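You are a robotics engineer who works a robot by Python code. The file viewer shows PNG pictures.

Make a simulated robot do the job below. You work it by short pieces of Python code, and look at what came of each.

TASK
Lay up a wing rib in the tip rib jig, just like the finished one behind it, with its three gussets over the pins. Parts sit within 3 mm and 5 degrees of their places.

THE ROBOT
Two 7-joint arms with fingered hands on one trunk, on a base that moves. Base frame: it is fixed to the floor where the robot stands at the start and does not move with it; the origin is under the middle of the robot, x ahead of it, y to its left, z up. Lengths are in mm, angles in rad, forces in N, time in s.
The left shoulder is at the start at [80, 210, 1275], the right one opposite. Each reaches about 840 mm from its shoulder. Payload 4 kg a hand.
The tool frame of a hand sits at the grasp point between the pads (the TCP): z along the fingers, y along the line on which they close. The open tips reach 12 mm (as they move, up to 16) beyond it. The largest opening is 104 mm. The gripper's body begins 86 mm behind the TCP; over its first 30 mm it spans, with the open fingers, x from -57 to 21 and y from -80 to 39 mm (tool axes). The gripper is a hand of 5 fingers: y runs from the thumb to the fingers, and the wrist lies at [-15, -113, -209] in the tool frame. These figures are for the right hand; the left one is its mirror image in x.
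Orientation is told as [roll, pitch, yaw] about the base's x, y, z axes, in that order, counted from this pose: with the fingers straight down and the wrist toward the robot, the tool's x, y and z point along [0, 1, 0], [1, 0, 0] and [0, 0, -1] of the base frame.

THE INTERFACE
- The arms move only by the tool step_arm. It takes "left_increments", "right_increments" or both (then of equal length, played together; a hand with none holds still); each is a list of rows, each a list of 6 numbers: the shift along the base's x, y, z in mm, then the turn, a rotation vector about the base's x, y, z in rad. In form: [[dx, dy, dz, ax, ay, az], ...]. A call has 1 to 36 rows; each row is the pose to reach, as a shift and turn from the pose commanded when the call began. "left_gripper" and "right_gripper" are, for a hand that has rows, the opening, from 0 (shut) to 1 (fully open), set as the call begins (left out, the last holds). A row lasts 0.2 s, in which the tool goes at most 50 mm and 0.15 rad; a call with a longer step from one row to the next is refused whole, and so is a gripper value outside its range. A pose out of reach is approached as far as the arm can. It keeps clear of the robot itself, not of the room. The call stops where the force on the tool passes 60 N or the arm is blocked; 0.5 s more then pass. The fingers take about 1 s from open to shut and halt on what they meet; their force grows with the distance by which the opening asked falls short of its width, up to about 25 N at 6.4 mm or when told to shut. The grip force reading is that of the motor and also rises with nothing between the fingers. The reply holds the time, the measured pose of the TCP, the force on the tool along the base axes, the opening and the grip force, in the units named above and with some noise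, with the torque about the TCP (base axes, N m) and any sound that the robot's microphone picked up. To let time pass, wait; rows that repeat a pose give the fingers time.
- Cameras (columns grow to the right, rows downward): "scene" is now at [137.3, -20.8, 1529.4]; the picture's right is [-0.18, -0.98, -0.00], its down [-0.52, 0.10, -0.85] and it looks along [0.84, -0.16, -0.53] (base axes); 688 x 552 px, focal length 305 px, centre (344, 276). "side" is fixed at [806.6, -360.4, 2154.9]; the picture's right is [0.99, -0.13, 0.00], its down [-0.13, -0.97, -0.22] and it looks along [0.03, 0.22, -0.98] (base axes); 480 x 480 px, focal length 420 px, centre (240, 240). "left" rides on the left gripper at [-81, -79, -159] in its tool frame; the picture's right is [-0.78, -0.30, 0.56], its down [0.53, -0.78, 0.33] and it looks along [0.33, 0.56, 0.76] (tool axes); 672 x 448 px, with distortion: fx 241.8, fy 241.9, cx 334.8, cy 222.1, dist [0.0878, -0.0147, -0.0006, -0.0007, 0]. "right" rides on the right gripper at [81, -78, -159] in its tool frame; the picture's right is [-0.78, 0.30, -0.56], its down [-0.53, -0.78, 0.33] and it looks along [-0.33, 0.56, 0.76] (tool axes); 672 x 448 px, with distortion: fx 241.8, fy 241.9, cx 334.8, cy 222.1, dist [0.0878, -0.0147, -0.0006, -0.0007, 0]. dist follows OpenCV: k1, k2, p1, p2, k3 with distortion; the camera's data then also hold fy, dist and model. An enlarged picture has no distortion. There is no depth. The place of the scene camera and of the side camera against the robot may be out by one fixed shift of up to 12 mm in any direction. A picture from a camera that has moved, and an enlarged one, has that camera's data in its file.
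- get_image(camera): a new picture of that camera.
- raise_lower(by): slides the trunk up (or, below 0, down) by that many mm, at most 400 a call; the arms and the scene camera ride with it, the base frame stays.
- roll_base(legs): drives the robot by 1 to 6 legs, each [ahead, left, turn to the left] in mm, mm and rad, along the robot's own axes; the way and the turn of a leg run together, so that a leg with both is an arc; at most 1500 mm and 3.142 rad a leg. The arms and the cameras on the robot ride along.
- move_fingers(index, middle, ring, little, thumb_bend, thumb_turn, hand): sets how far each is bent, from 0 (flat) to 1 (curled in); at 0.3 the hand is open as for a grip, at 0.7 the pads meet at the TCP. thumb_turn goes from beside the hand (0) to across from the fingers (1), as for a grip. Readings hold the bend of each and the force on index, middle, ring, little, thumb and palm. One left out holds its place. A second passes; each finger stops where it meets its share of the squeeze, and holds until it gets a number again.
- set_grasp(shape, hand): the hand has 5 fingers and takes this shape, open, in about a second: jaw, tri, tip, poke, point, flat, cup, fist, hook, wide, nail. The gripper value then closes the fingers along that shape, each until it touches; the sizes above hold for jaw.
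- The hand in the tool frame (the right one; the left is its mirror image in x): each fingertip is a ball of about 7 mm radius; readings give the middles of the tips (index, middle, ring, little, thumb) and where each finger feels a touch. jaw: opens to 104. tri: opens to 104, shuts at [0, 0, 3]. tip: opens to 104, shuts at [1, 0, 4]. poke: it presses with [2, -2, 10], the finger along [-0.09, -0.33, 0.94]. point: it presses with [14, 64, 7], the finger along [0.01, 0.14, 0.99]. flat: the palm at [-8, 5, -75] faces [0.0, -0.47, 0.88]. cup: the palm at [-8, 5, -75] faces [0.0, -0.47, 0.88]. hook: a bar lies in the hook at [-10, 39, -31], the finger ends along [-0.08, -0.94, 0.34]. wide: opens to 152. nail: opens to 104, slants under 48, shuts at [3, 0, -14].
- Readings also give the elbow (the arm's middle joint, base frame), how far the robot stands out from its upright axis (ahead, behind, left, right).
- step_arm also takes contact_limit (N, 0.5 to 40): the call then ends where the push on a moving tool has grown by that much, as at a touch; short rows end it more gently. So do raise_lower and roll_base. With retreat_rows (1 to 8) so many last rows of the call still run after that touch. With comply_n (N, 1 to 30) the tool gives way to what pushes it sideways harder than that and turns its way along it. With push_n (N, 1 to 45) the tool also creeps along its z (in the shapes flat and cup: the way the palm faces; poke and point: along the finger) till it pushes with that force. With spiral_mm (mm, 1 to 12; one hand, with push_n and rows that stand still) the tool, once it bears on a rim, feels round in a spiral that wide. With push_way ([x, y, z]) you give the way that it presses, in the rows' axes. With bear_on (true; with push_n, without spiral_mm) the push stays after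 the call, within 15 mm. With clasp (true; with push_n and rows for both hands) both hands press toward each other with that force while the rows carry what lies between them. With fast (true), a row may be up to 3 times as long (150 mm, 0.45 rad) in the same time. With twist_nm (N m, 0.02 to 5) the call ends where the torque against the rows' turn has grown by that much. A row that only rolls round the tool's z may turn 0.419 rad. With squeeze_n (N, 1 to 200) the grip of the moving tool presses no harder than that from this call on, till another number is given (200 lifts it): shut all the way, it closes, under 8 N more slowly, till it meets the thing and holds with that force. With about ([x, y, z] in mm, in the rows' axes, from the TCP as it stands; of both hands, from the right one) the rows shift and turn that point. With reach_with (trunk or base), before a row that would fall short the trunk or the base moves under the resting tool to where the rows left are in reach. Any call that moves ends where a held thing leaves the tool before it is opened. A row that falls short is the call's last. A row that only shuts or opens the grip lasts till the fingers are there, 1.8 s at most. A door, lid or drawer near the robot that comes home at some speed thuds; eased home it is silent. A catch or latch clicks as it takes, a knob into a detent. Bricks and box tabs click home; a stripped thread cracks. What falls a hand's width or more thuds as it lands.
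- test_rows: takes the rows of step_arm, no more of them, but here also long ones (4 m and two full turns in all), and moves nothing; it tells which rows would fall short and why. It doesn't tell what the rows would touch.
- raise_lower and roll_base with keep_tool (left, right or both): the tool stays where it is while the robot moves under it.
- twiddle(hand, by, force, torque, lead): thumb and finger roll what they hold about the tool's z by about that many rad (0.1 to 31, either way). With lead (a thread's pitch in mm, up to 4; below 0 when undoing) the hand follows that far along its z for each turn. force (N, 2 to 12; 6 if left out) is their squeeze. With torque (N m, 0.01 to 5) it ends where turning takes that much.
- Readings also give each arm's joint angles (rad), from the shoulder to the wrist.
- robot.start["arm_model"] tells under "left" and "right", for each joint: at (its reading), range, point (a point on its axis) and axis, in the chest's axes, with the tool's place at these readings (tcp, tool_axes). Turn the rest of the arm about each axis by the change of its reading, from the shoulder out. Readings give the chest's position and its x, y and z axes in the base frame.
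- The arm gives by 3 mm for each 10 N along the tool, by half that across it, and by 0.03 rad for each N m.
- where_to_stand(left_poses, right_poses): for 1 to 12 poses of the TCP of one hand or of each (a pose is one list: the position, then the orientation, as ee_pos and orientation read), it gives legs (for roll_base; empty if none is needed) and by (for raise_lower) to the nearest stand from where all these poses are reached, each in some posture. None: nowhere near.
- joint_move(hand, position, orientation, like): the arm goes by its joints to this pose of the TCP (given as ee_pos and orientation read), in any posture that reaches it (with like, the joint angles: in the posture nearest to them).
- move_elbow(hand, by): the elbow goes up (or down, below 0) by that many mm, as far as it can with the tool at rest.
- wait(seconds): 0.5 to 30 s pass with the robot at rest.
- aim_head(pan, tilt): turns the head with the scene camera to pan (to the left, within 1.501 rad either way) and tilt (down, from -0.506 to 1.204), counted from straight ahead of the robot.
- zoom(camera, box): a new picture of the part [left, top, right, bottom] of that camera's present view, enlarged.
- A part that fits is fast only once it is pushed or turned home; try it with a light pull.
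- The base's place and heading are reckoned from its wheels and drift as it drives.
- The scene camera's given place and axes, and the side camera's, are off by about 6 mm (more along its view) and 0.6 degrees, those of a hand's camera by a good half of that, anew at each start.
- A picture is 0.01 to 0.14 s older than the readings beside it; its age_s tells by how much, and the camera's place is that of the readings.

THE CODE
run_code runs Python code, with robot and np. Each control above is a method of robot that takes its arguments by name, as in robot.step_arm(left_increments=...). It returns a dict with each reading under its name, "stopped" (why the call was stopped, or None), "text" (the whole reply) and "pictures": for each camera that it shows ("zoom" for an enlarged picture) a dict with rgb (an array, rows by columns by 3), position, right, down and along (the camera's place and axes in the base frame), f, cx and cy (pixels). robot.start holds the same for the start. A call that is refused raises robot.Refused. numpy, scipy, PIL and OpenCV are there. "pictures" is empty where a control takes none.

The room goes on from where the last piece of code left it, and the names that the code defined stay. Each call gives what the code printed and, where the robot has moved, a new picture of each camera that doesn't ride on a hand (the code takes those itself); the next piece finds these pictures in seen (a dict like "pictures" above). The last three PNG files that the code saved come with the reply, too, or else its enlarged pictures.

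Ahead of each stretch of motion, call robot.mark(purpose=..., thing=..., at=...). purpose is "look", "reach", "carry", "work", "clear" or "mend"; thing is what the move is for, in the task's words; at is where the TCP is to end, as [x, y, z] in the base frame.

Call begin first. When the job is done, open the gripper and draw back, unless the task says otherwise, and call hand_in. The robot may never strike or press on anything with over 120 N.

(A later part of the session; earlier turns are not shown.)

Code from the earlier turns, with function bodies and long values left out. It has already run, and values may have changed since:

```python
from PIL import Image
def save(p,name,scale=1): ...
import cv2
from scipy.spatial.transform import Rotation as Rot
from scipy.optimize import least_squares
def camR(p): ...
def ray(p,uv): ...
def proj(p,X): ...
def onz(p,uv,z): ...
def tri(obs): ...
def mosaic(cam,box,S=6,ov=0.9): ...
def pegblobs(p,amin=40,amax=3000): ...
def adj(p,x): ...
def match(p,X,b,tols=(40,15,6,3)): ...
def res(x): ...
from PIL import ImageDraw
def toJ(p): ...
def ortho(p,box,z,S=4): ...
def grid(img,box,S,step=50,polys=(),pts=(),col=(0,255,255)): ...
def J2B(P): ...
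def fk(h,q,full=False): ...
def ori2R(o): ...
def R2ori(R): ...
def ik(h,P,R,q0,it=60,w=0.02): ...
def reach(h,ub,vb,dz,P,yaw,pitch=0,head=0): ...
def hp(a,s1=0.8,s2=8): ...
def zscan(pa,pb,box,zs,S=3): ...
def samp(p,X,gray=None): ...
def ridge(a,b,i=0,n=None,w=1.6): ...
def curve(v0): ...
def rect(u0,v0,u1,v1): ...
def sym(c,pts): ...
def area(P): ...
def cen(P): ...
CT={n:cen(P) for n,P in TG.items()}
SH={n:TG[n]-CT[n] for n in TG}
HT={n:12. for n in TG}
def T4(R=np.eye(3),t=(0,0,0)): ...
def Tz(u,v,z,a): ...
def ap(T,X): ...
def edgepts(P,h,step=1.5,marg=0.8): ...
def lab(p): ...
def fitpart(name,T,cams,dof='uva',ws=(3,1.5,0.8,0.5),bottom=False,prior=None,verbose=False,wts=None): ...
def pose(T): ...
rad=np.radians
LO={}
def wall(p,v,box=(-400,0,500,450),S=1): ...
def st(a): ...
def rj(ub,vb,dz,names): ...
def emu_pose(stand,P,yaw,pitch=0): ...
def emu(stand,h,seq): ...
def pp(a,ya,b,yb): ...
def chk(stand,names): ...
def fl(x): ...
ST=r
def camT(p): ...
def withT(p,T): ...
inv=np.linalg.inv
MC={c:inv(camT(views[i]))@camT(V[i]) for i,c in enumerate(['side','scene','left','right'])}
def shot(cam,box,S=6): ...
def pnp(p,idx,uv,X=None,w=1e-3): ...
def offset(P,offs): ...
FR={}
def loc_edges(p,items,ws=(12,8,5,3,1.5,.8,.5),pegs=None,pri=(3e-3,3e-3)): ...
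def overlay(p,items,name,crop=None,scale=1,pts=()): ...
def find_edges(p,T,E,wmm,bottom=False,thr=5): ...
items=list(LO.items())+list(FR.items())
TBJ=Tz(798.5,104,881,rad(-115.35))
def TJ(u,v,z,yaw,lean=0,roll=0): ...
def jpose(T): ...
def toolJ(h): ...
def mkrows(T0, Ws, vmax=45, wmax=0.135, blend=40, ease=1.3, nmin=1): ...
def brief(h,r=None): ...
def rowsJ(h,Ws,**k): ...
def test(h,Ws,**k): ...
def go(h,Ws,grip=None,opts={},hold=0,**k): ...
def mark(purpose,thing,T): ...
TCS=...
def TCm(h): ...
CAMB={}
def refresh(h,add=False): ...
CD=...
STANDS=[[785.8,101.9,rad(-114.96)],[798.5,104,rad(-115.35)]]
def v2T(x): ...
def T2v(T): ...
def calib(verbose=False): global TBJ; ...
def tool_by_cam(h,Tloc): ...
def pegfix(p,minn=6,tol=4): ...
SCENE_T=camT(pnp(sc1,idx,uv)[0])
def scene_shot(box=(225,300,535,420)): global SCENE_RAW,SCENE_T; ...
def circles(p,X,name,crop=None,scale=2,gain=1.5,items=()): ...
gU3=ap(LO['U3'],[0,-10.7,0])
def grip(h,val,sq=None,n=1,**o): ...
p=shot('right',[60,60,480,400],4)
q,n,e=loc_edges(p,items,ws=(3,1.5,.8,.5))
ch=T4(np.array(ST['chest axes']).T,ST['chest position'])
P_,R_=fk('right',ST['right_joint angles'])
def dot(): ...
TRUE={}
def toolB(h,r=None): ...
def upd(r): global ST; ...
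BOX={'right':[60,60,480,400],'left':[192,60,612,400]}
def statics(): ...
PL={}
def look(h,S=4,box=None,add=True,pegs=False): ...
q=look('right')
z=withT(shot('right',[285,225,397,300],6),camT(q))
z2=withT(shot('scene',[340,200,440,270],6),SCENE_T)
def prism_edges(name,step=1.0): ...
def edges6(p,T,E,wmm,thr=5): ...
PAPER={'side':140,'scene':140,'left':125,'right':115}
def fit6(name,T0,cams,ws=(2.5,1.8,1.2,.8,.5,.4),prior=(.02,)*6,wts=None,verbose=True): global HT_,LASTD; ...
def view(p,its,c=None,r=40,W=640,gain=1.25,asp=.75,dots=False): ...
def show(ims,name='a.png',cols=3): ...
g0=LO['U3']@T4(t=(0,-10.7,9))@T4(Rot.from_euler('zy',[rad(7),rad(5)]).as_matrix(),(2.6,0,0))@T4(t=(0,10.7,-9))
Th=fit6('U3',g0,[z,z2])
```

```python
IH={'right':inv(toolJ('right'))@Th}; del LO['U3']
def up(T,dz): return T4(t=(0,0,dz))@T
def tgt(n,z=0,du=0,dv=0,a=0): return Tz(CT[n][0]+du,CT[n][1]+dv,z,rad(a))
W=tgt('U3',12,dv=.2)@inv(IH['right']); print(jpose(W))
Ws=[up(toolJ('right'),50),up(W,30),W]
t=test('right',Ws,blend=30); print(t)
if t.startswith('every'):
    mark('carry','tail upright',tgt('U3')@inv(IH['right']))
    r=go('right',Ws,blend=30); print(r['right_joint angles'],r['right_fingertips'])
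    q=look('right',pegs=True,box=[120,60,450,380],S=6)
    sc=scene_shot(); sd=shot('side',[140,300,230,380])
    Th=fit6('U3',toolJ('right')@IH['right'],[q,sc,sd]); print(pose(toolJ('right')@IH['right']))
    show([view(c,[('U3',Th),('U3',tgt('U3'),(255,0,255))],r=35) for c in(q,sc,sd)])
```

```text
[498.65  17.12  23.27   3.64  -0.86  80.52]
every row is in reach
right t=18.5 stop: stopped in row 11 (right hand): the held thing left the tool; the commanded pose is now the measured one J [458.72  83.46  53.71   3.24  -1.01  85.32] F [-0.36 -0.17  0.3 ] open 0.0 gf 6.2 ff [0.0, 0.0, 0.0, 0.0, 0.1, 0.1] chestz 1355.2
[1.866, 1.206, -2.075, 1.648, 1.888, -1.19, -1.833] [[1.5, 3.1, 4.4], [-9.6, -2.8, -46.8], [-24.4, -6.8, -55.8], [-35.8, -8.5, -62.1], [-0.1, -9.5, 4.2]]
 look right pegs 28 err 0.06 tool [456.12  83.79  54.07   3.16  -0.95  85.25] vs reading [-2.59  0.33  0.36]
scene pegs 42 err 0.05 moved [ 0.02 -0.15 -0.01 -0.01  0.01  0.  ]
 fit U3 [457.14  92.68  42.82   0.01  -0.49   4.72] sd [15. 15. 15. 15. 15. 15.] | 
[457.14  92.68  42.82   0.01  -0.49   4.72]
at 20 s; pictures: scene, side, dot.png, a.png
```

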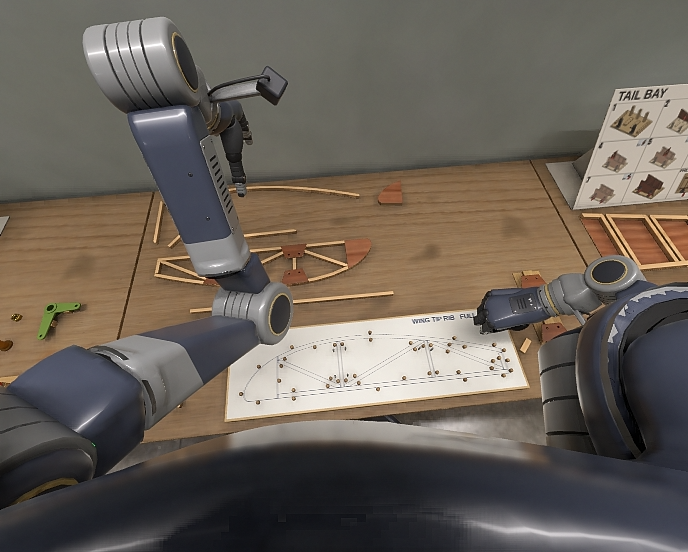

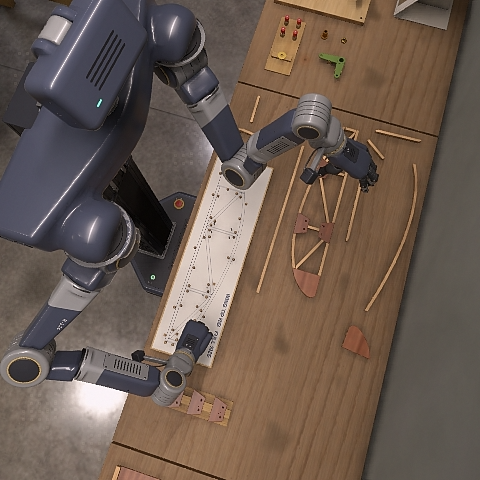

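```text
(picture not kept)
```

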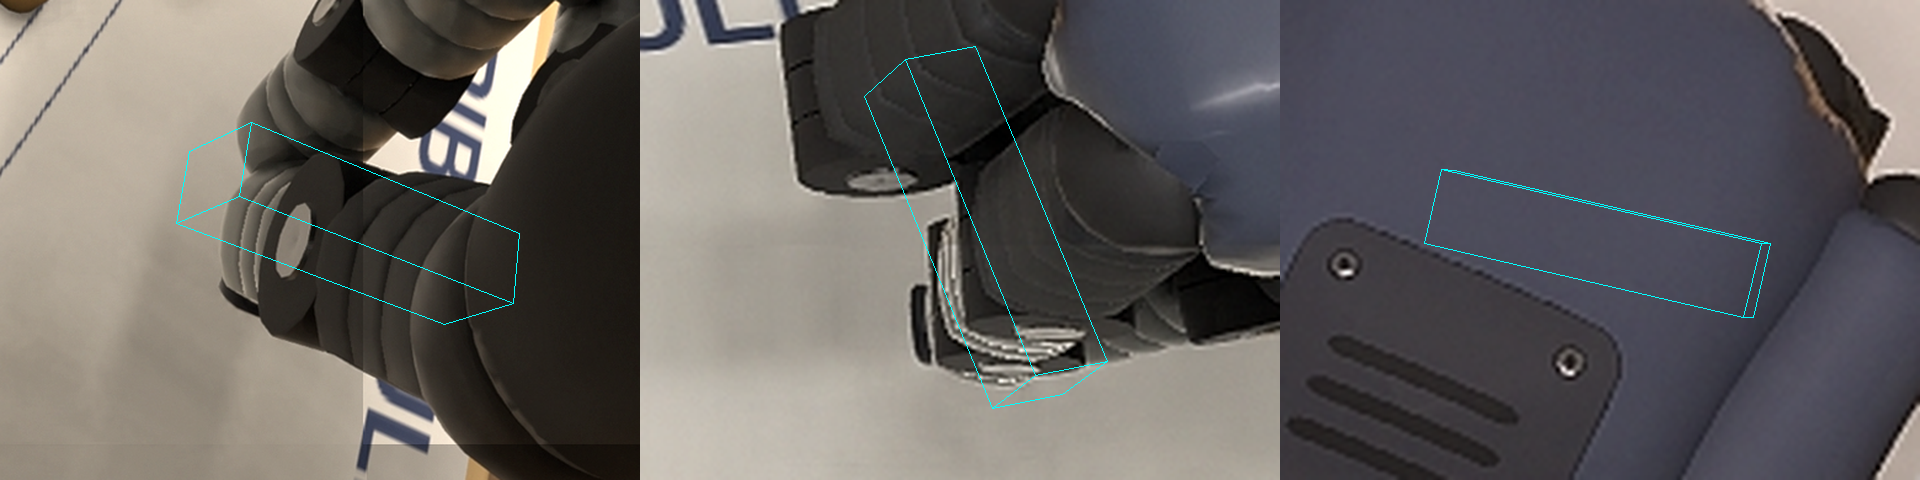

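```python
print(r['text'][-400:])
sc=withT(shot('scene',[470,280,585,372]),SCENE_T)
save(sc,'a.png',1.6)
save(robot.get_image(camera='right')['pictures']['right'],'b.png',1.3)
```

```text
-2.793]
trunk travel left (down, up): [-730.0, 110.0]
robot x, y, heading: [588.3, 72.8, -0.436]
stands out: [584.0, 270.0, 297.0, 541.0]
chest position: [590.1, 68.2, 1355.2]
chest axes: [[0.9051, -0.4252, -0.0026], [0.4252, 0.9051, 0.0009], [0.002, -0.002, 1.0]]
head pan, tilt: [-0.099, 1.1]
stopped in row 11 (right hand): the held thing left the tool; the commanded pose is now the measured one
at 20 s; pictures: a.png, b.png
```

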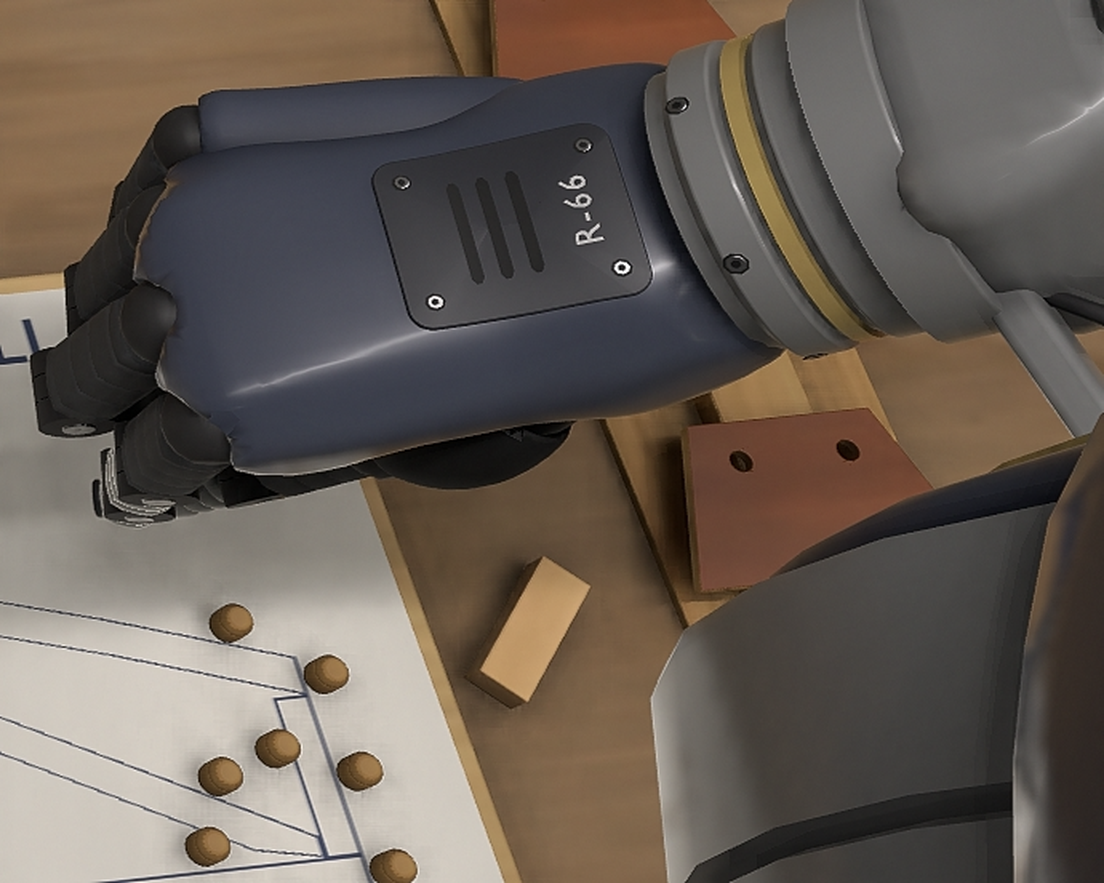

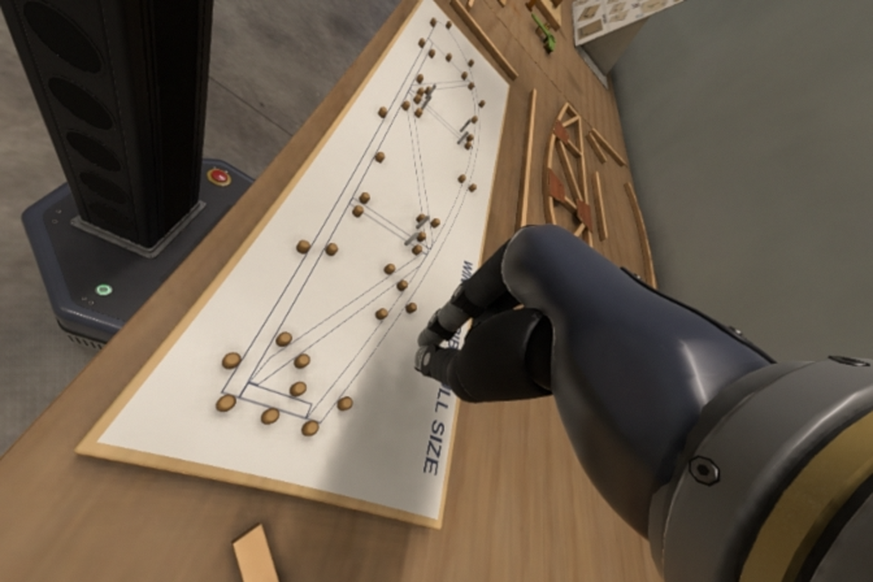

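```python
SH['U3f']=rect(-6,-17.9,6,17.9); HT['U3f']=8.
c=onz(sc,np.array([(544,558),(590,587),(528,701),(476,671)])/1.6,-10); print(c, np.linalg.norm(c-np.roll(c,1,0),axis=1))
d=(c[0]+c[1]-c[2]-c[3]); T0=Tz(*c.mean(0)[:2],-18,np.arctan2(d[1],d[0])-np.pi/2)
rr=shot('right',[120,370,260,448]); rr=withT(rr,camT(q))
Tf3=fit6('U3f',T0,[sc,rr])
G=fitpart('G',LO['G1'],[sc],ws=(2,1,.5)); print(pose(G))
show([view(sc,[('U3f',Tf3),('G',LO['G1'])],r=60),view(rr,[('U3f',Tf3)],r=30)])
```

```text
[[578.2   72.13 -10.  ]
 [586.51  64.06 -10.  ]
 [561.36  39.02 -10.  ]
 [551.75  47.22 -10.  ]] [36.34 11.59 35.49 12.63]
 fit U3f [569.45  55.92 -17.74   0.37   0.31 -45.03] sd [0.09 0.09 0.2  0.5  1.24 0.25] | scene [58 15 15] mad 0.02 ; right [33 12  3] mad 0.02
[643.7   80.98  -7.1    0.     0.     3.92]
at 20 s; pictures: a.png
```

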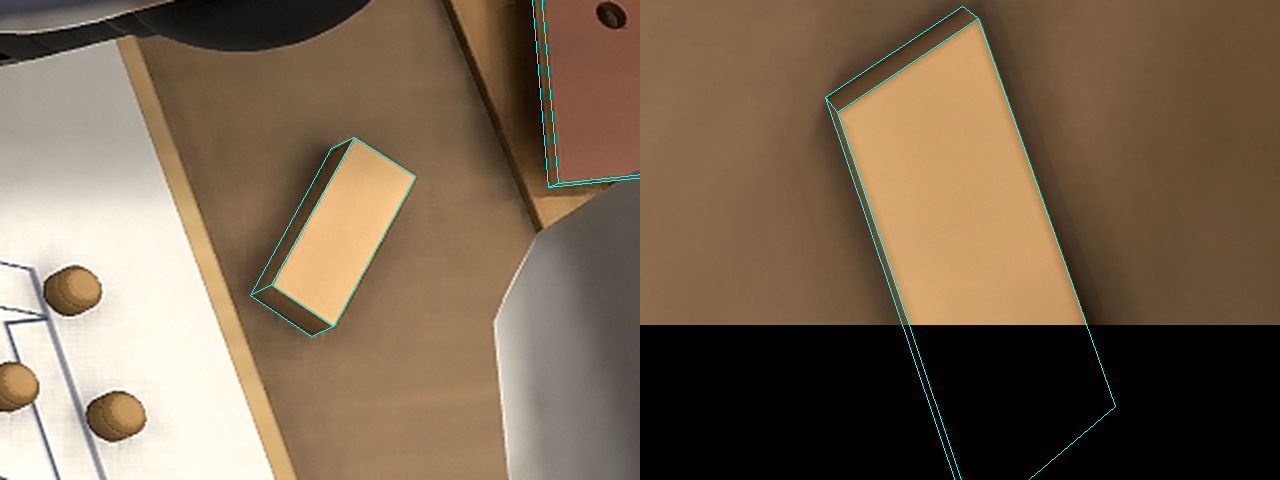

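```python
LO['U3f']=Tz(569.45,55.92,-18,rad(-45.03))
calib(3)
mark('mend','tail upright that slipped out',TJ(569.45,55.9,-18,45))
r=upd(robot.set_grasp(shape='nail',hand='right')); print(r['right_fingertips'],r['right_bend'],r['right_opening'])
print(test('right',[TJ(569.45,55.9,30,45),TJ(569.45,55.9,-20,45)]))
print(test('right',[TJ(569.45,55.9,30,45),TJ(569.45,55.9,-20,45),TJ(569.45,55.9,30,45),TJ(500,280,30,0)]))
dot()
```

```text
MC [ 0.   -2.45  1.49 -0.2  -0.32  0.01] [ 0.95  1.26  0.25  0.28 -0.23 -0.08] TBJ [ 796.13  102.1   880.47    0.      0.   -115.16]
[[-0.09 -0.01 -0.56 -0.03 -0.01  0.01]
 [ 0.01 -0.08 -0.56  0.    0.02  0.03]
 [ 0.08 -0.49  1.16 -0.06 -0.09  0.01]]
[[0.0, 54.5, 2.8], [-9.5, -3.5, -47.6], [-24.9, -6.2, -56.7], [-36.0, -8.5, -63.6], [0.4, -56.4, 2.2]] [0.32, 0.94, 0.96, 0.98, 0.34, 0.99] 94.0
every row is in reach
right hand would fall short: row 14 (row 14: joint 3, 5 at its end (1 is at the shoulder); short by 9.0 mm and 0.052 rad; another posture of the arm reaches the last pose; with reach_with the robot looks for a place from which the rows are in reach)
at 21 s; pictures: scene, side, dot.png
```

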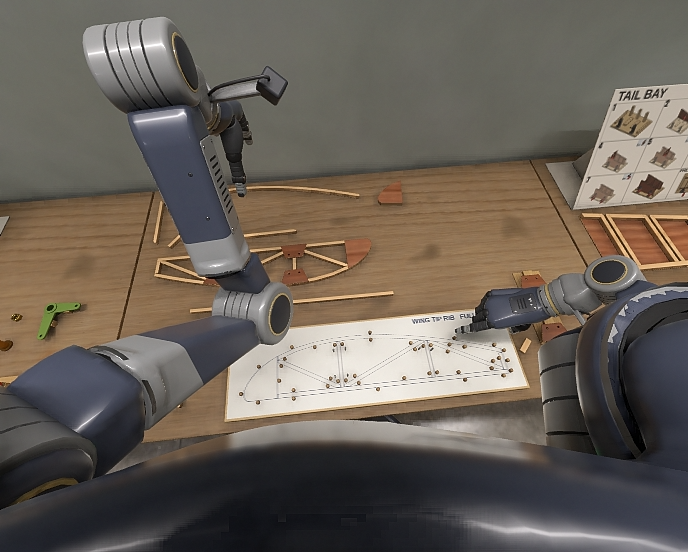

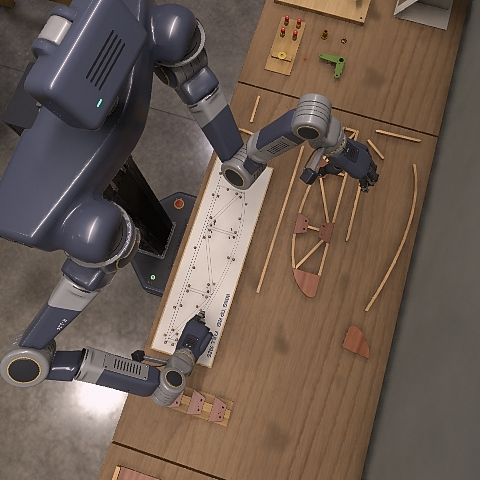

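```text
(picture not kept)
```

```python
CD=[c for i,c in enumerate(CD) if i!=len(CD)-2]
r=go('right',[TJ(569.45,55.9,28,45)],grip=0.22)
print(r['right_fingertips'],r['right_bend'],r['right_joint angles'],r['right_elbow'])
q=look('right',pegs=True,box=[0,0,460,400],S=4)
z=withT(shot('right',[270,190,440,320],6),camT(q))
sc=scene_shot((225,270,600,420))
tips=ap(toolJ('right'),ST['right_fingertips'])
circles(z,tips,'a.png',crop=(0,0,z['rgb'].shape[1],z['rgb'].shape[0]),scale=1,items=[('U3f',LO['U3f'])],gain=1.8)
circles(sc,tips,'b.png',items=[('U3f',LO['U3f'])])
```

```text
right t=23.8 stop: None J [567.24  53.79  27.54  -0.09  -0.17  45.03] F [ 0.6   0.84 -0.1 ] open 23.1 gf 0.1 ff [0.0, 0.0, 0.1, 0.1, 0.0, 0.1] chestz 1357.7
[[3.3, 19.3, -13.2], [-8.8, -4.2, -46.8], [-24.9, -6.5, -55.1], [-36.8, -7.9, -62.3], [1.3, -19.4, -15.7]] [0.72, 0.93, 0.95, 0.96, 0.5, 1.0] [1.864, 1.52, -2.491, 1.489, 2.684, -0.663, -2.046] [362.1, -368.7, 1360.3]
 look right pegs 18 err 0.02 tool [568.07  54.98  27.85  -0.2   -0.2   44.96] vs reading [0.83 1.19 0.31]
scene pegs 42 err 0.04 moved [-0.   -0.6   0.19 -0.05 -0.   -0.  ]
at 24 s; pictures: scene, side, dot.png, a.png, b.png
```

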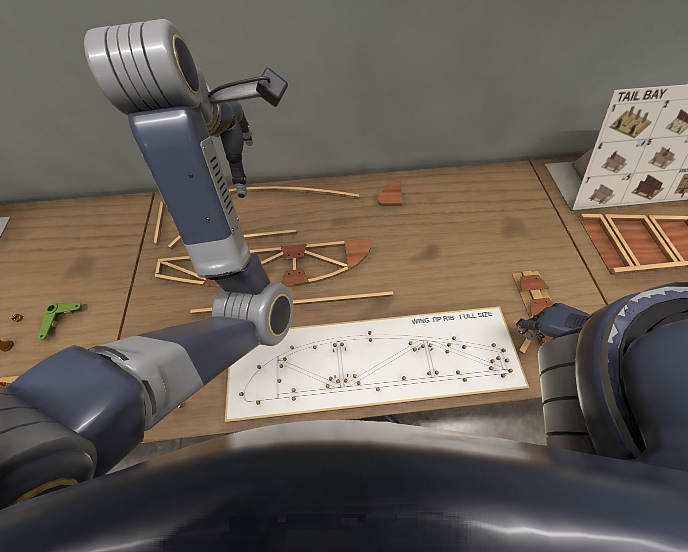

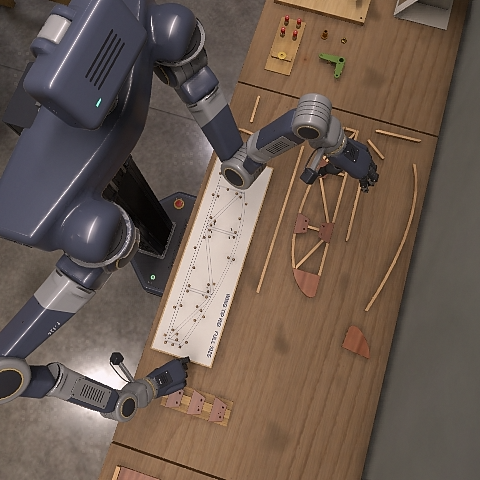

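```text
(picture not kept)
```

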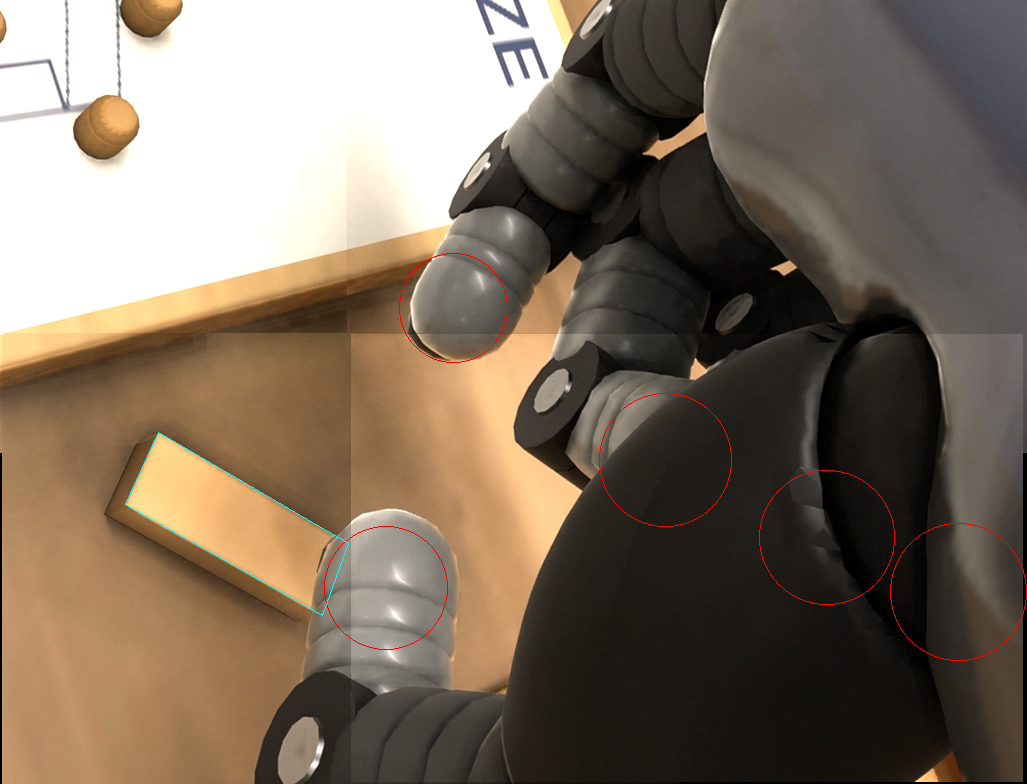

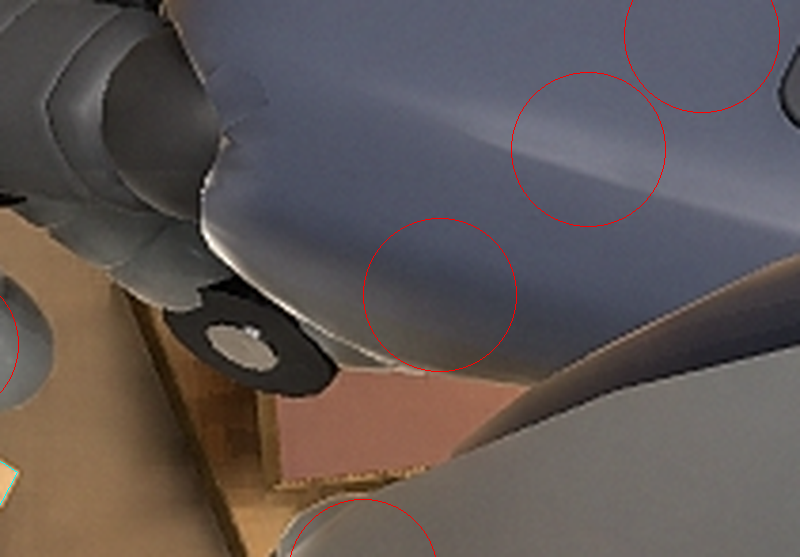

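```python
def in_tool(p,uv,x,h='right'):
    Tc=TCm(h)@MC[h]; pt=withT(p,Tc); d=ray(pt,uv)[0]; t=(x-pt['position'][0])/d[0]; return pt['position']+t*d
for nm,uv,x in(('idx DIP',(478,170),11.5),('idx PIP',(595,18),14),('thumb IP',(300,748),10),('mid DIP',(553,390),-1.5),('ring DIP',(735,313),-18),('idx tip',(460,310),2.5),('thumb tip',(385,568),1.3),('idx nail',(415,340),4),('thumb nail',(322,555),5)):
    X=in_tool(z,uv,x); print(nm,X,ap(TJ(569.45,55.9,-25.5,45),X))
circles(sc,tips[[0,4]],'b.png',items=[('U3f',LO['U3f'])])
sd=shot('side',[120,340,220,420]); circles(sd,tips[[0,4]],'a.png',items=[('U3f',LO['U3f'])])
```

```text
idx DIP [ 11.5   32.2  -23.24] [538.55  70.53  -2.26]
idx PIP [ 14.    44.79 -44.36] [527.88  77.67  18.86]
thumb IP [ 10.   -42.07 -25.16] [592.13  19.08  -0.34]
mid DIP [ -1.5    3.84 -33.71] [567.8   59.67   8.21]
ring DIP [-18.    22.07 -42.08] [566.57  84.23  16.58]
idx tip [  2.5   19.22 -13.75] [554.09  67.73 -11.75]
thumb tip [  1.3  -16.69 -14.14] [580.33  43.18 -11.36]
idx nail [ 4.   15.63 -7.36] [555.57  64.13 -18.14]
thumb nail [  5.   -15.38  -4.9 ] [576.79  41.49 -20.6 ]
at 24 s; pictures: b.png, a.png
```

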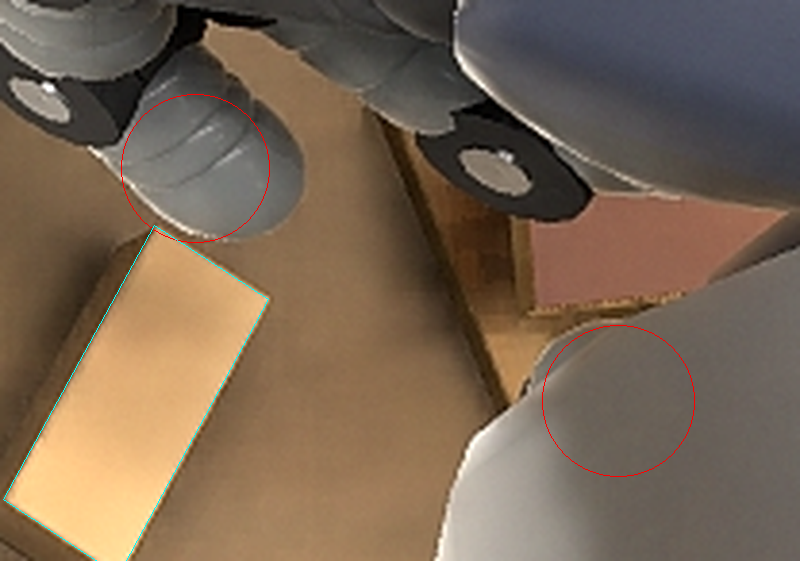

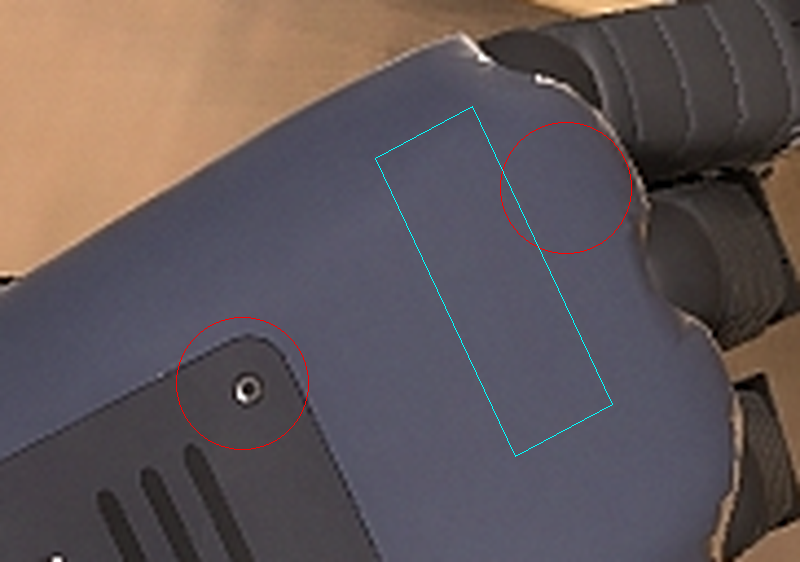

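```python
g=ap(LO['U3f'],[0,6,0]); W=TJ(g[0],g[1],-20.5,38)@T4(t=(-2.3,0,0)); print(jpose(W))
r=go('right',[up(W,14),W],vmax=22,blend=10)
q=look('right',pegs=True,box=[0,0,460,400],S=4,add=False)
z=withT(shot('right',[270,190,440,320],6),camT(q))
circles(z,ap(toolJ('right'),ST['right_fingertips'])[[0,4]],'a.png',items=[('U3f',LO['U3f'])],gain=1.8)
```

```text
[575.51  61.58 -20.5    0.     0.    38.  ]
right t=25.1 stop: None J [576.55  62.19 -19.73  -0.09   0.21  37.96] F [ 0.05  0.13 -0.1 ] open 23.1 gf 0.0 ff [0.1, 0.0, 0.0, 0.0, 0.1, 0.0] chestz 1357.7
 look right pegs 14 err 0.03 tool [576.71  62.66 -19.8   -0.17   0.16  37.92] vs reading [ 0.16  0.47 -0.06]
at 25 s; pictures: scene, side, dot.png, a.png
```

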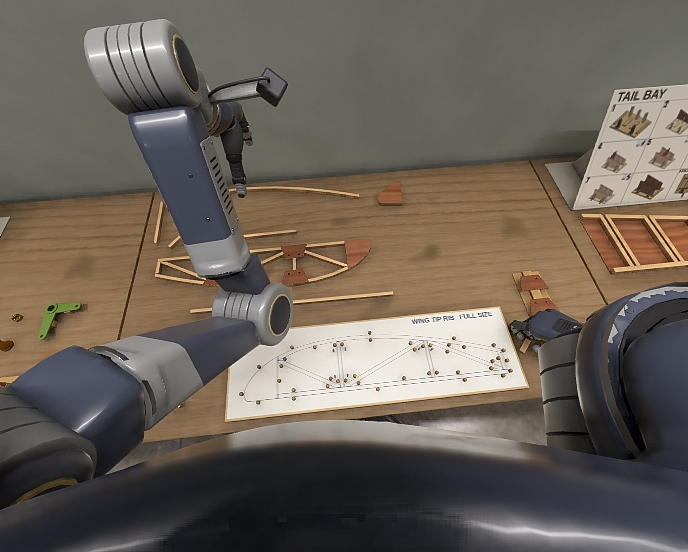

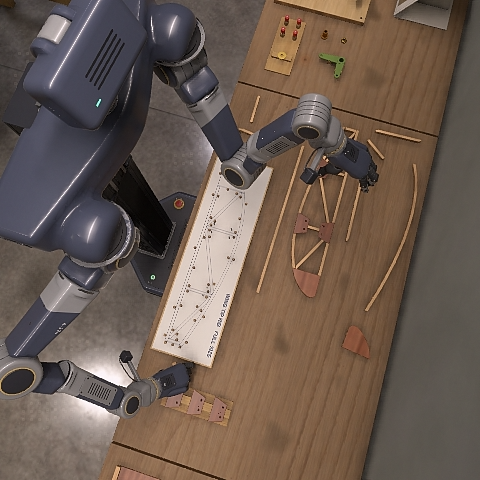

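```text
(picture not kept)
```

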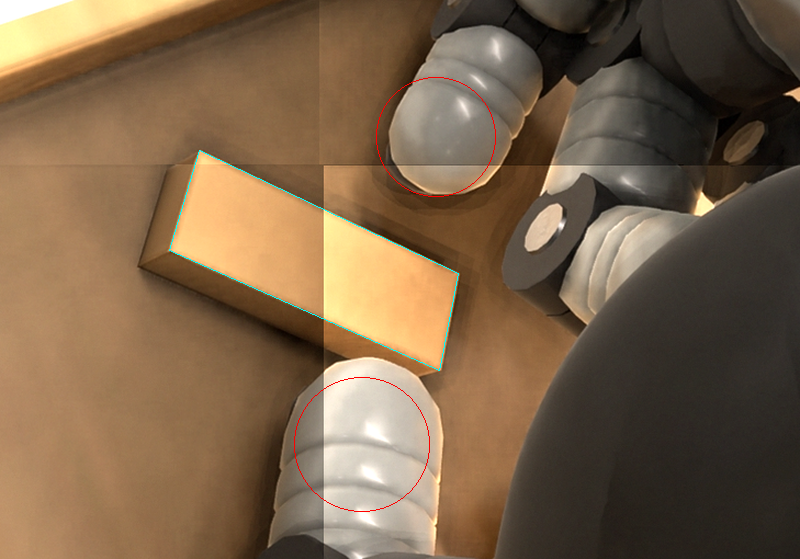

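```python
r=go('right',[T4(t=(-1.2,-1.1,-2))@toolJ('right')],opts={'push_n':3},hold=2)
print(r['text'].split('\n')[-1], r['right_fingertips'])
q=look('right',pegs=True,box=[0,0,460,400],S=4,add=False)
r=grip('right',0,sq=5,push_n=3)
q=look('right',pegs=True,box=[0,0,460,400],S=4,add=False)
z=withT(shot('right',[290,215,402,290],6),camT(q)); sc=scene_shot((225,270,600,420))
Th=fit6('U3f',LO['U3f']@Tz(0,6,0,rad(-3))@T4(t=(0,-6,0)),[z,sc])
show([view(z,[('U3f',Th)],r=32,gain=1.6),view(sc,[('U3f',Th)],r=32)])
```

```text
right t=26.0 stop: None J [575.46  61.25 -24.04  -0.08   0.13  37.97] F [0.72 0.12 0.1 ] open 23.1 gf 0.0 ff [0.0, 0.0, 0.1, 0.0, 0.0, 0.0] chestz 1357.7
head pan, tilt: [-0.099, 1.1] [[3.3, 19.3, -13.2], [-8.8, -4.2, -46.8], [-24.9, -6.5, -55.1], [-36.8, -7.9, -62.3], [1.3, -19.4, -15.7]]
 look right pegs 14 err 0.03 tool [575.4   61.35 -24.07  -0.18   0.14  37.93] vs reading [-0.06  0.1  -0.03]
right t=27.7 stop: None J [576.43  61.38 -23.87  -0.09   0.17  37.92] F [ 1.13 -1.46  2.8 ] open 7.6 gf 5.0 ff [5.1, 0.0, 0.0, 0.0, 6.3, 0.0] chestz 1357.7
  tips [[3.2, 9.7, -14.4], [-8.5, -3.1, -53.9], [-24.8, -7.9, -62.2], [-36.2, -7.9, -66.3], [3.4, -12.2, -14.9]]
 look right pegs 14 err 0.03 tool [576.55  61.28 -24.37  -0.2    0.1   37.93] vs reading [ 0.12 -0.1  -0.51]
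scene pegs 42 err 0.04 moved [ 0.05  0.64 -0.19  0.05 -0.01  0.  ]
 fit U3f [571.65  54.24 -17.87   0.5    0.   -49.61] sd [0.09 0.09 0.15 0.39 0.94 0.3 ] | right [45 16  8] mad 0.02 ; scene [46 13 13] mad 0.05
at 28 s; pictures: scene, side, dot.png, a.png
```

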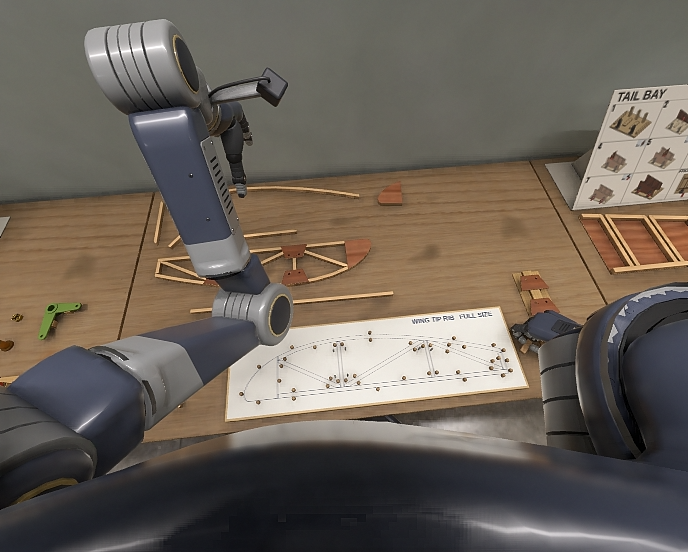

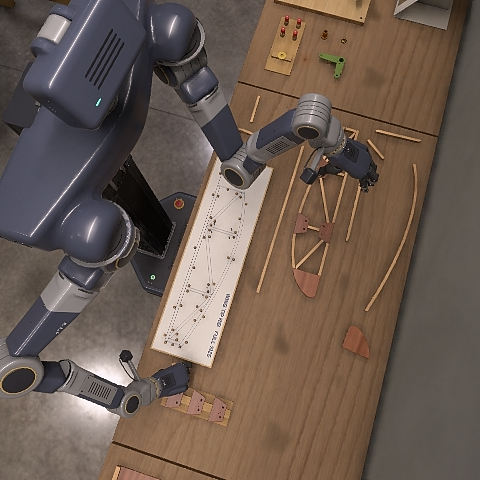

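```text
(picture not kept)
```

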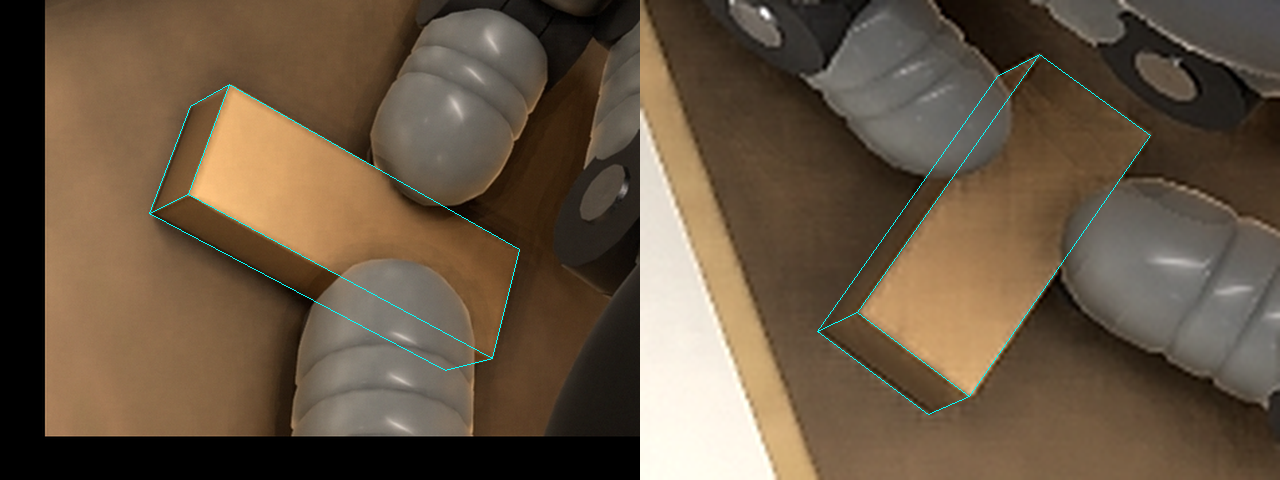

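```python
IH['right']=inv(toolJ('right'))@Th; print(pose(IH['right']))
# roll>0 here: top of the hand tilts toward the camera side (+x of the tool)
def TR(u,v,z,yaw,roll): return TJ(u,v,z,yaw)@T4(Rot.from_euler('y',rad(-roll)).as_matrix())
print(ap(TR(0,0,0,0,45),[0,0,-100]))
def testlong(h,Ws):
    T0=toolB(h); rows=[]
    for W in Ws:
        b=TBJ@W; rows.append([*(b[:3,3]-T0[:3,3]),*Rot.from_matrix(b[:3,:3]@T0[:3,:3].T).as_rotvec()])
    return robot.test_rows(**{h+'_increments':np.array(rows).tolist()})['text'].split('\n'+h+' fingertips')[0]
for (u,v) in((520,250),(450,240)):
  for a in(45,90,65):
    for r0,r1_ in((-28,50),(50,-28)):
        Ws=[up(toolJ('right'),30),TJ(u,v,10,a),TJ(u,v,-24,a),TJ(u,v,10,a),TR(u,v,10,a-90,r0),TR(u,v,-22,a-90,r0),TR(u,v,-15,a-90,r1_),TR(u,v,20,a-90,r1_),TJ(u,v,10,a),TJ(u,v,-10,a),TJ(500,15,40,90),TJ(500,15,10,90)]
        print(u,v,a,r0,testlong('right',Ws)[:200])
```

```text
[   8.21   -2.56   -6.48 -179.39   -0.2   -92.46]
[-70.71   0.    70.71]
520 250 45 -28 right hand would fall short: row 7, 8, 9 (row 7: joint 3, 5 at its end (1 is at the shoulder); short by 8.0 mm and 1.326 rad; another posture of the arm reaches the last pose; with reach_with the robo
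520 250 45 50 right hand would fall short: row 5 (row 5: joint 3 at its end (1 is at the shoulder); short by 0.0 mm and 1.414 rad; another posture of the arm reaches the last pose; with reach_with the robot looks f
520 250 90 -28 right hand would fall short: row 7, 8, 9 (row 7: joint 3, 5 at its end (1 is at the shoulder); short by 5.0 mm and 0.838 rad; another posture of the arm reaches the last pose; with reach_with the robo
520 250 90 50 right hand would fall short: row 5, 6, 7 (row 5: joint 3, 5 at its end (1 is at the shoulder); short by 2.0 mm and 0.785 rad; another posture of the arm reaches the last pose; with reach_with the robo
520 250 65 -28 right hand would fall short: row 7, 8, 9 (row 7: joint 3, 5 at its end (1 is at the shoulder); short by 6.0 mm and 1.117 rad; another posture of the arm reaches the last pose; with reach_with the robo
520 250 65 50 every row is in reach
450 240 45 -28 right hand would fall short: row 7, 8, 9 (row 7: joint 3, 5 at its end (1 is at the shoulder); short by 7.0 mm and 1.361 rad; another posture of the arm reaches the last pose; with reach_with the robo
450 240 45 50 right hand would fall short: row 5, 6, 7 (row 5: joint 3, 5 at its end (1 is at the shoulder); short by 2.0 mm and 1.536 rad; another posture of the arm reaches the last pose; with reach_with the robo
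450 240 90 -28 right hand would fall short: row 7, 8, 9 (row 7: joint 3, 5 at its end (1 is at the shoulder); short by 6.0 mm and 0.925 rad; another posture of the arm reaches the last pose; with reach_with the robo
450 240 90 50 every row is in reach
450 240 65 -28 right hand would fall short: row 7, 8, 9 (row 7: joint 3, 5 at its end (1 is at the shoulder); short by 7.0 mm and 1.169 rad; another posture of the arm reaches the last pose; with reach_with the robo
450 240 65 50 every row is in reach
at 28 s; pictures: scene, side
```

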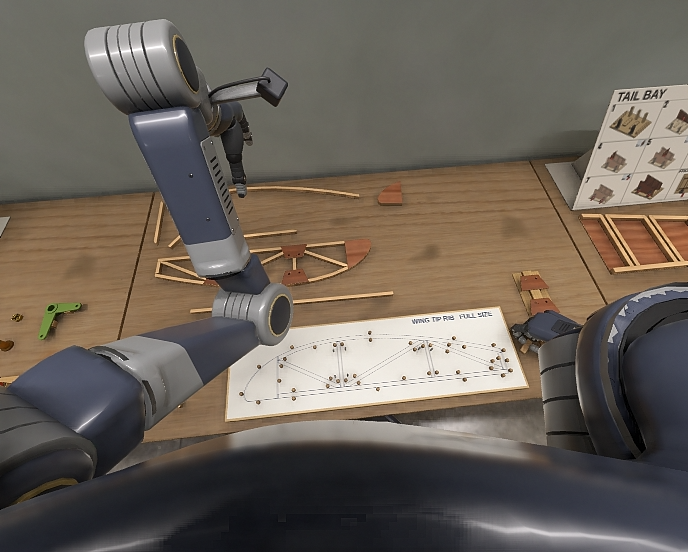

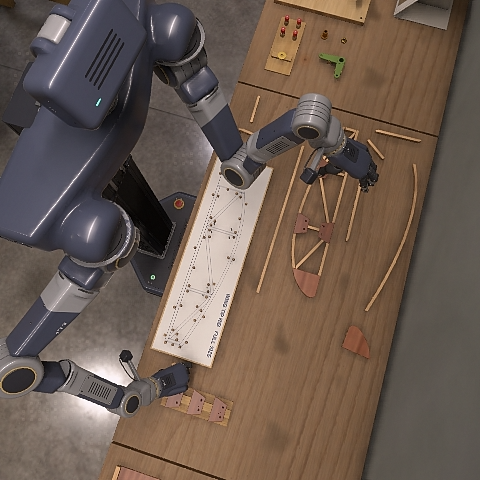

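```python
del LO['U3f']
Pd=Tz(490,320,-18,rad(-15)); W=Pd@inv(IH['right']); print(jpose(W))
mark('mend','tail upright that slipped out',W)
r=go('right',[up(toolJ('right'),26)],vmax=9,ease=.5)
print(r['right_fingertips'])
z=shot('right',[290,215,402,290],6); z=withT(z,toolJ('right')@TCm('right')@MC['right'])
Th=fit6('U3f',toolJ('right')@IH['right'],[z],prior=(.3,.3,.3,.05,.05,.05)); print(pose(inv(toolJ('right'))@Th)); im1=view(z,[('U3f',Th)],r=32,gain=1.6)
if not r['stopped'] and r['right_opening']>6:
    Ws=[TJ(572,150,8,45),up(W,28),up(W,3)]
    t=test('right',Ws,vmax=35,blend=30); print(t)
    if t.startswith('every'):
        r=go('right',Ws,vmax=35,blend=30); print(r['right_fingertips'],r['right_joint angles'])
        q=look('right'); z=withT(shot('right',[290,215,402,290],6),camT(q)); sc=scene_shot((225,200,560,420))
        Th=fit6('U3f',toolJ('right')@IH['right'],[z,sc]); print(pose(inv(toolJ('right'))@Th))
        show([im1,view(z,[('U3f',Th)],r=32,gain=1.6),view(sc,[('U3f',Th)],r=32)])
```

```text
[490.03 328.53 -24.58  -0.22   0.6   72.54]
right t=28.9 stop: None J [575.86  60.56   1.11  -0.15   0.11  37.97] F [-0.35  0.28  0.4 ] open 7.2 gf 4.7 ff [3.6, 0.0, 0.0, 0.0, 3.7, 0.1] chestz 1357.4
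[[3.2, 9.7, -14.4], [-9.3, -3.4, -57.5], [-25.3, -5.3, -63.5], [-37.0, -6.4, -69.7], [3.4, -12.2, -14.9]]
 fit U3f [571.84  54.44   5.1   13.49   3.55 -49.1 ] sd [0.99 0.84 1.81 2.69 2.66 1.16] | right [33  0 10] mad 0.02
[   6.94   -2.37   -3.97 -166.4    -3.69  -92.95]
every row is in reach
right t=31.3 stop: None J [489.4  330.26 -22.22  -0.12   0.59  72.59] F [-1.17 -0.11  1.1 ] open 7.2 gf 5.4 ff [4.6, 0.0, 0.0, 0.1, 5.0, 0.1] chestz 1355.5
[[3.2, 9.7, -14.4], [-9.3, -3.4, -57.5], [-25.3, -5.3, -63.5], [-37.0, -6.4, -69.7], [3.4, -12.2, -14.9]] [0.894, 1.119, -1.922, 0.55, 2.342, -1.119, -1.908]
 look right edges 286 0.19 tool [493.79 329.43 -19.98  -0.08   1.    72.9 ] vs reading [ 4.39 -0.83  2.24]
scene pegs 42 err 0.05 moved [-0.01 -0.12 -0.02  0.    0.   -0.  ]
 fit U3f [492.19 323.03 -18.7    0.77   3.56 -15.05] sd [0.18 0.15 0.31 0.57 1.35 0.39] | right [36 18 13] mad 0.03 ; scene [22 12  8] mad 0.08
[   6.6    -0.36   -1.16 -178.22   -3.6   -92.11]
at 31 s; pictures: scene, side, dot.png, a.png
```

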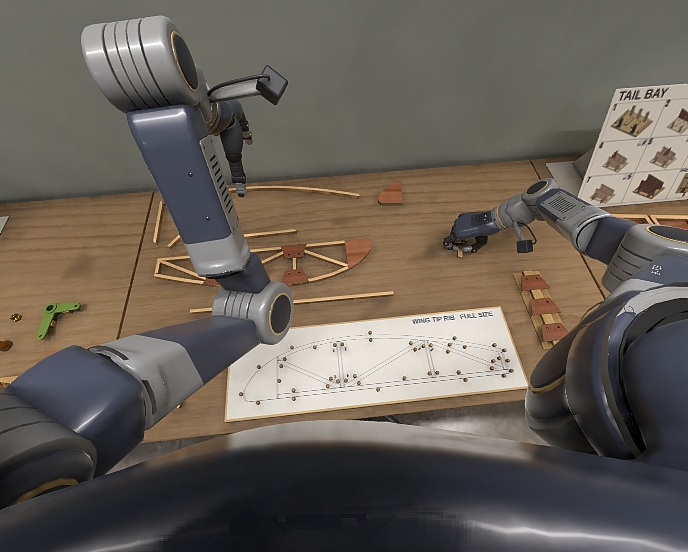

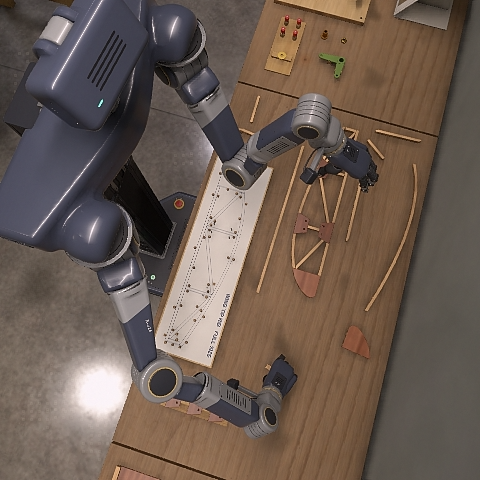

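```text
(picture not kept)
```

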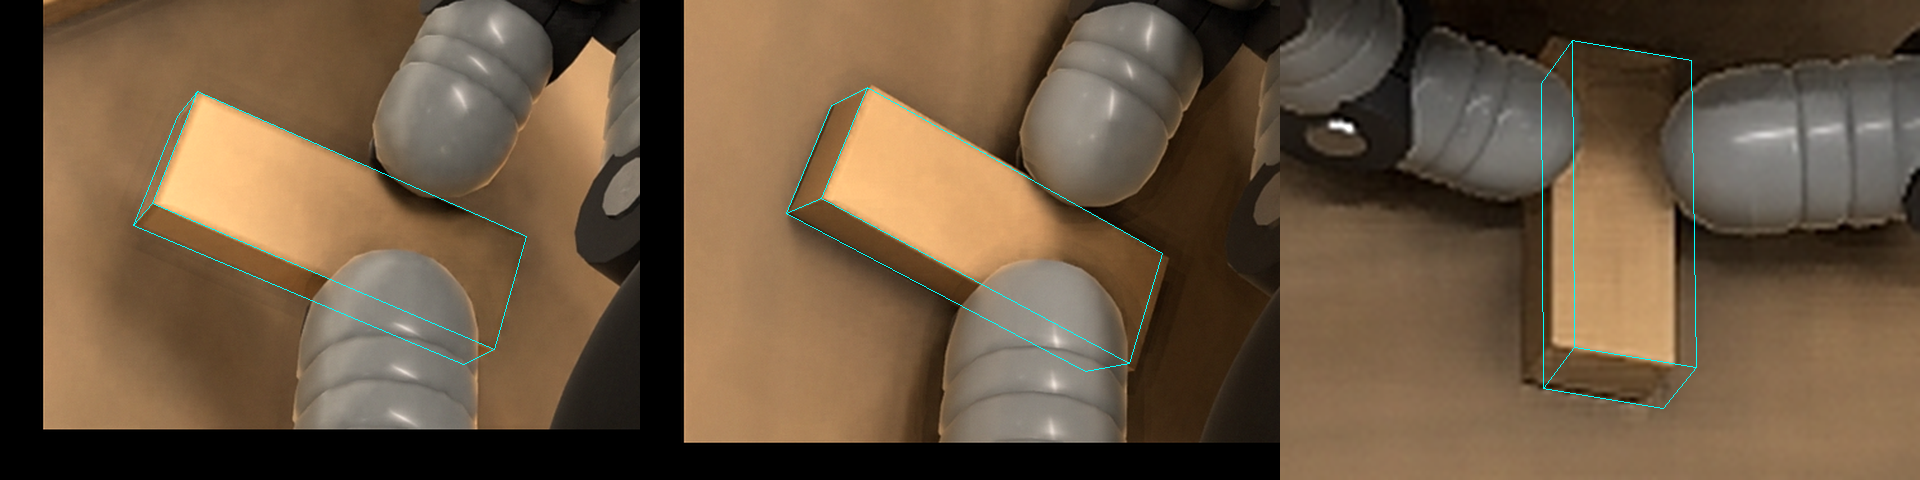

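```python
CD.pop(); TRUE.clear()
Tq=fitpart('U3f',Tz(490,322,-18,rad(-15)),[sc],ws=(2,1,.5),verbose=True); print(pose(Tq))
u,v=Tq[:2,3]; a=pose(Tq)[5]
for r0,r1_ in((-30,47),(47,-30)):
    Ws=[up(toolJ('right'),28),TR(u,v,15,a,r0),TR(u,v,-20,a,r0)]
    print(r0,test('right',Ws)[:200])
    Ws+=[TR(u,v,-14,a,r0),TR(u,v,-14,a,r1_),TR(u,v,15,a,r1_)]
    print(r0,test('right',Ws)[:200])
dot()
```

```text
36 mad 0.09 {0: -0.0, 1: -0.1, 3: -0.14}
[490.38 322.74 -18.     0.     0.   -16.56]
-30 every row is in reach
-30 every row is in reach
47 every row is in reach
47 every row is in reach
at 31 s; pictures: scene, side, dot.png
```

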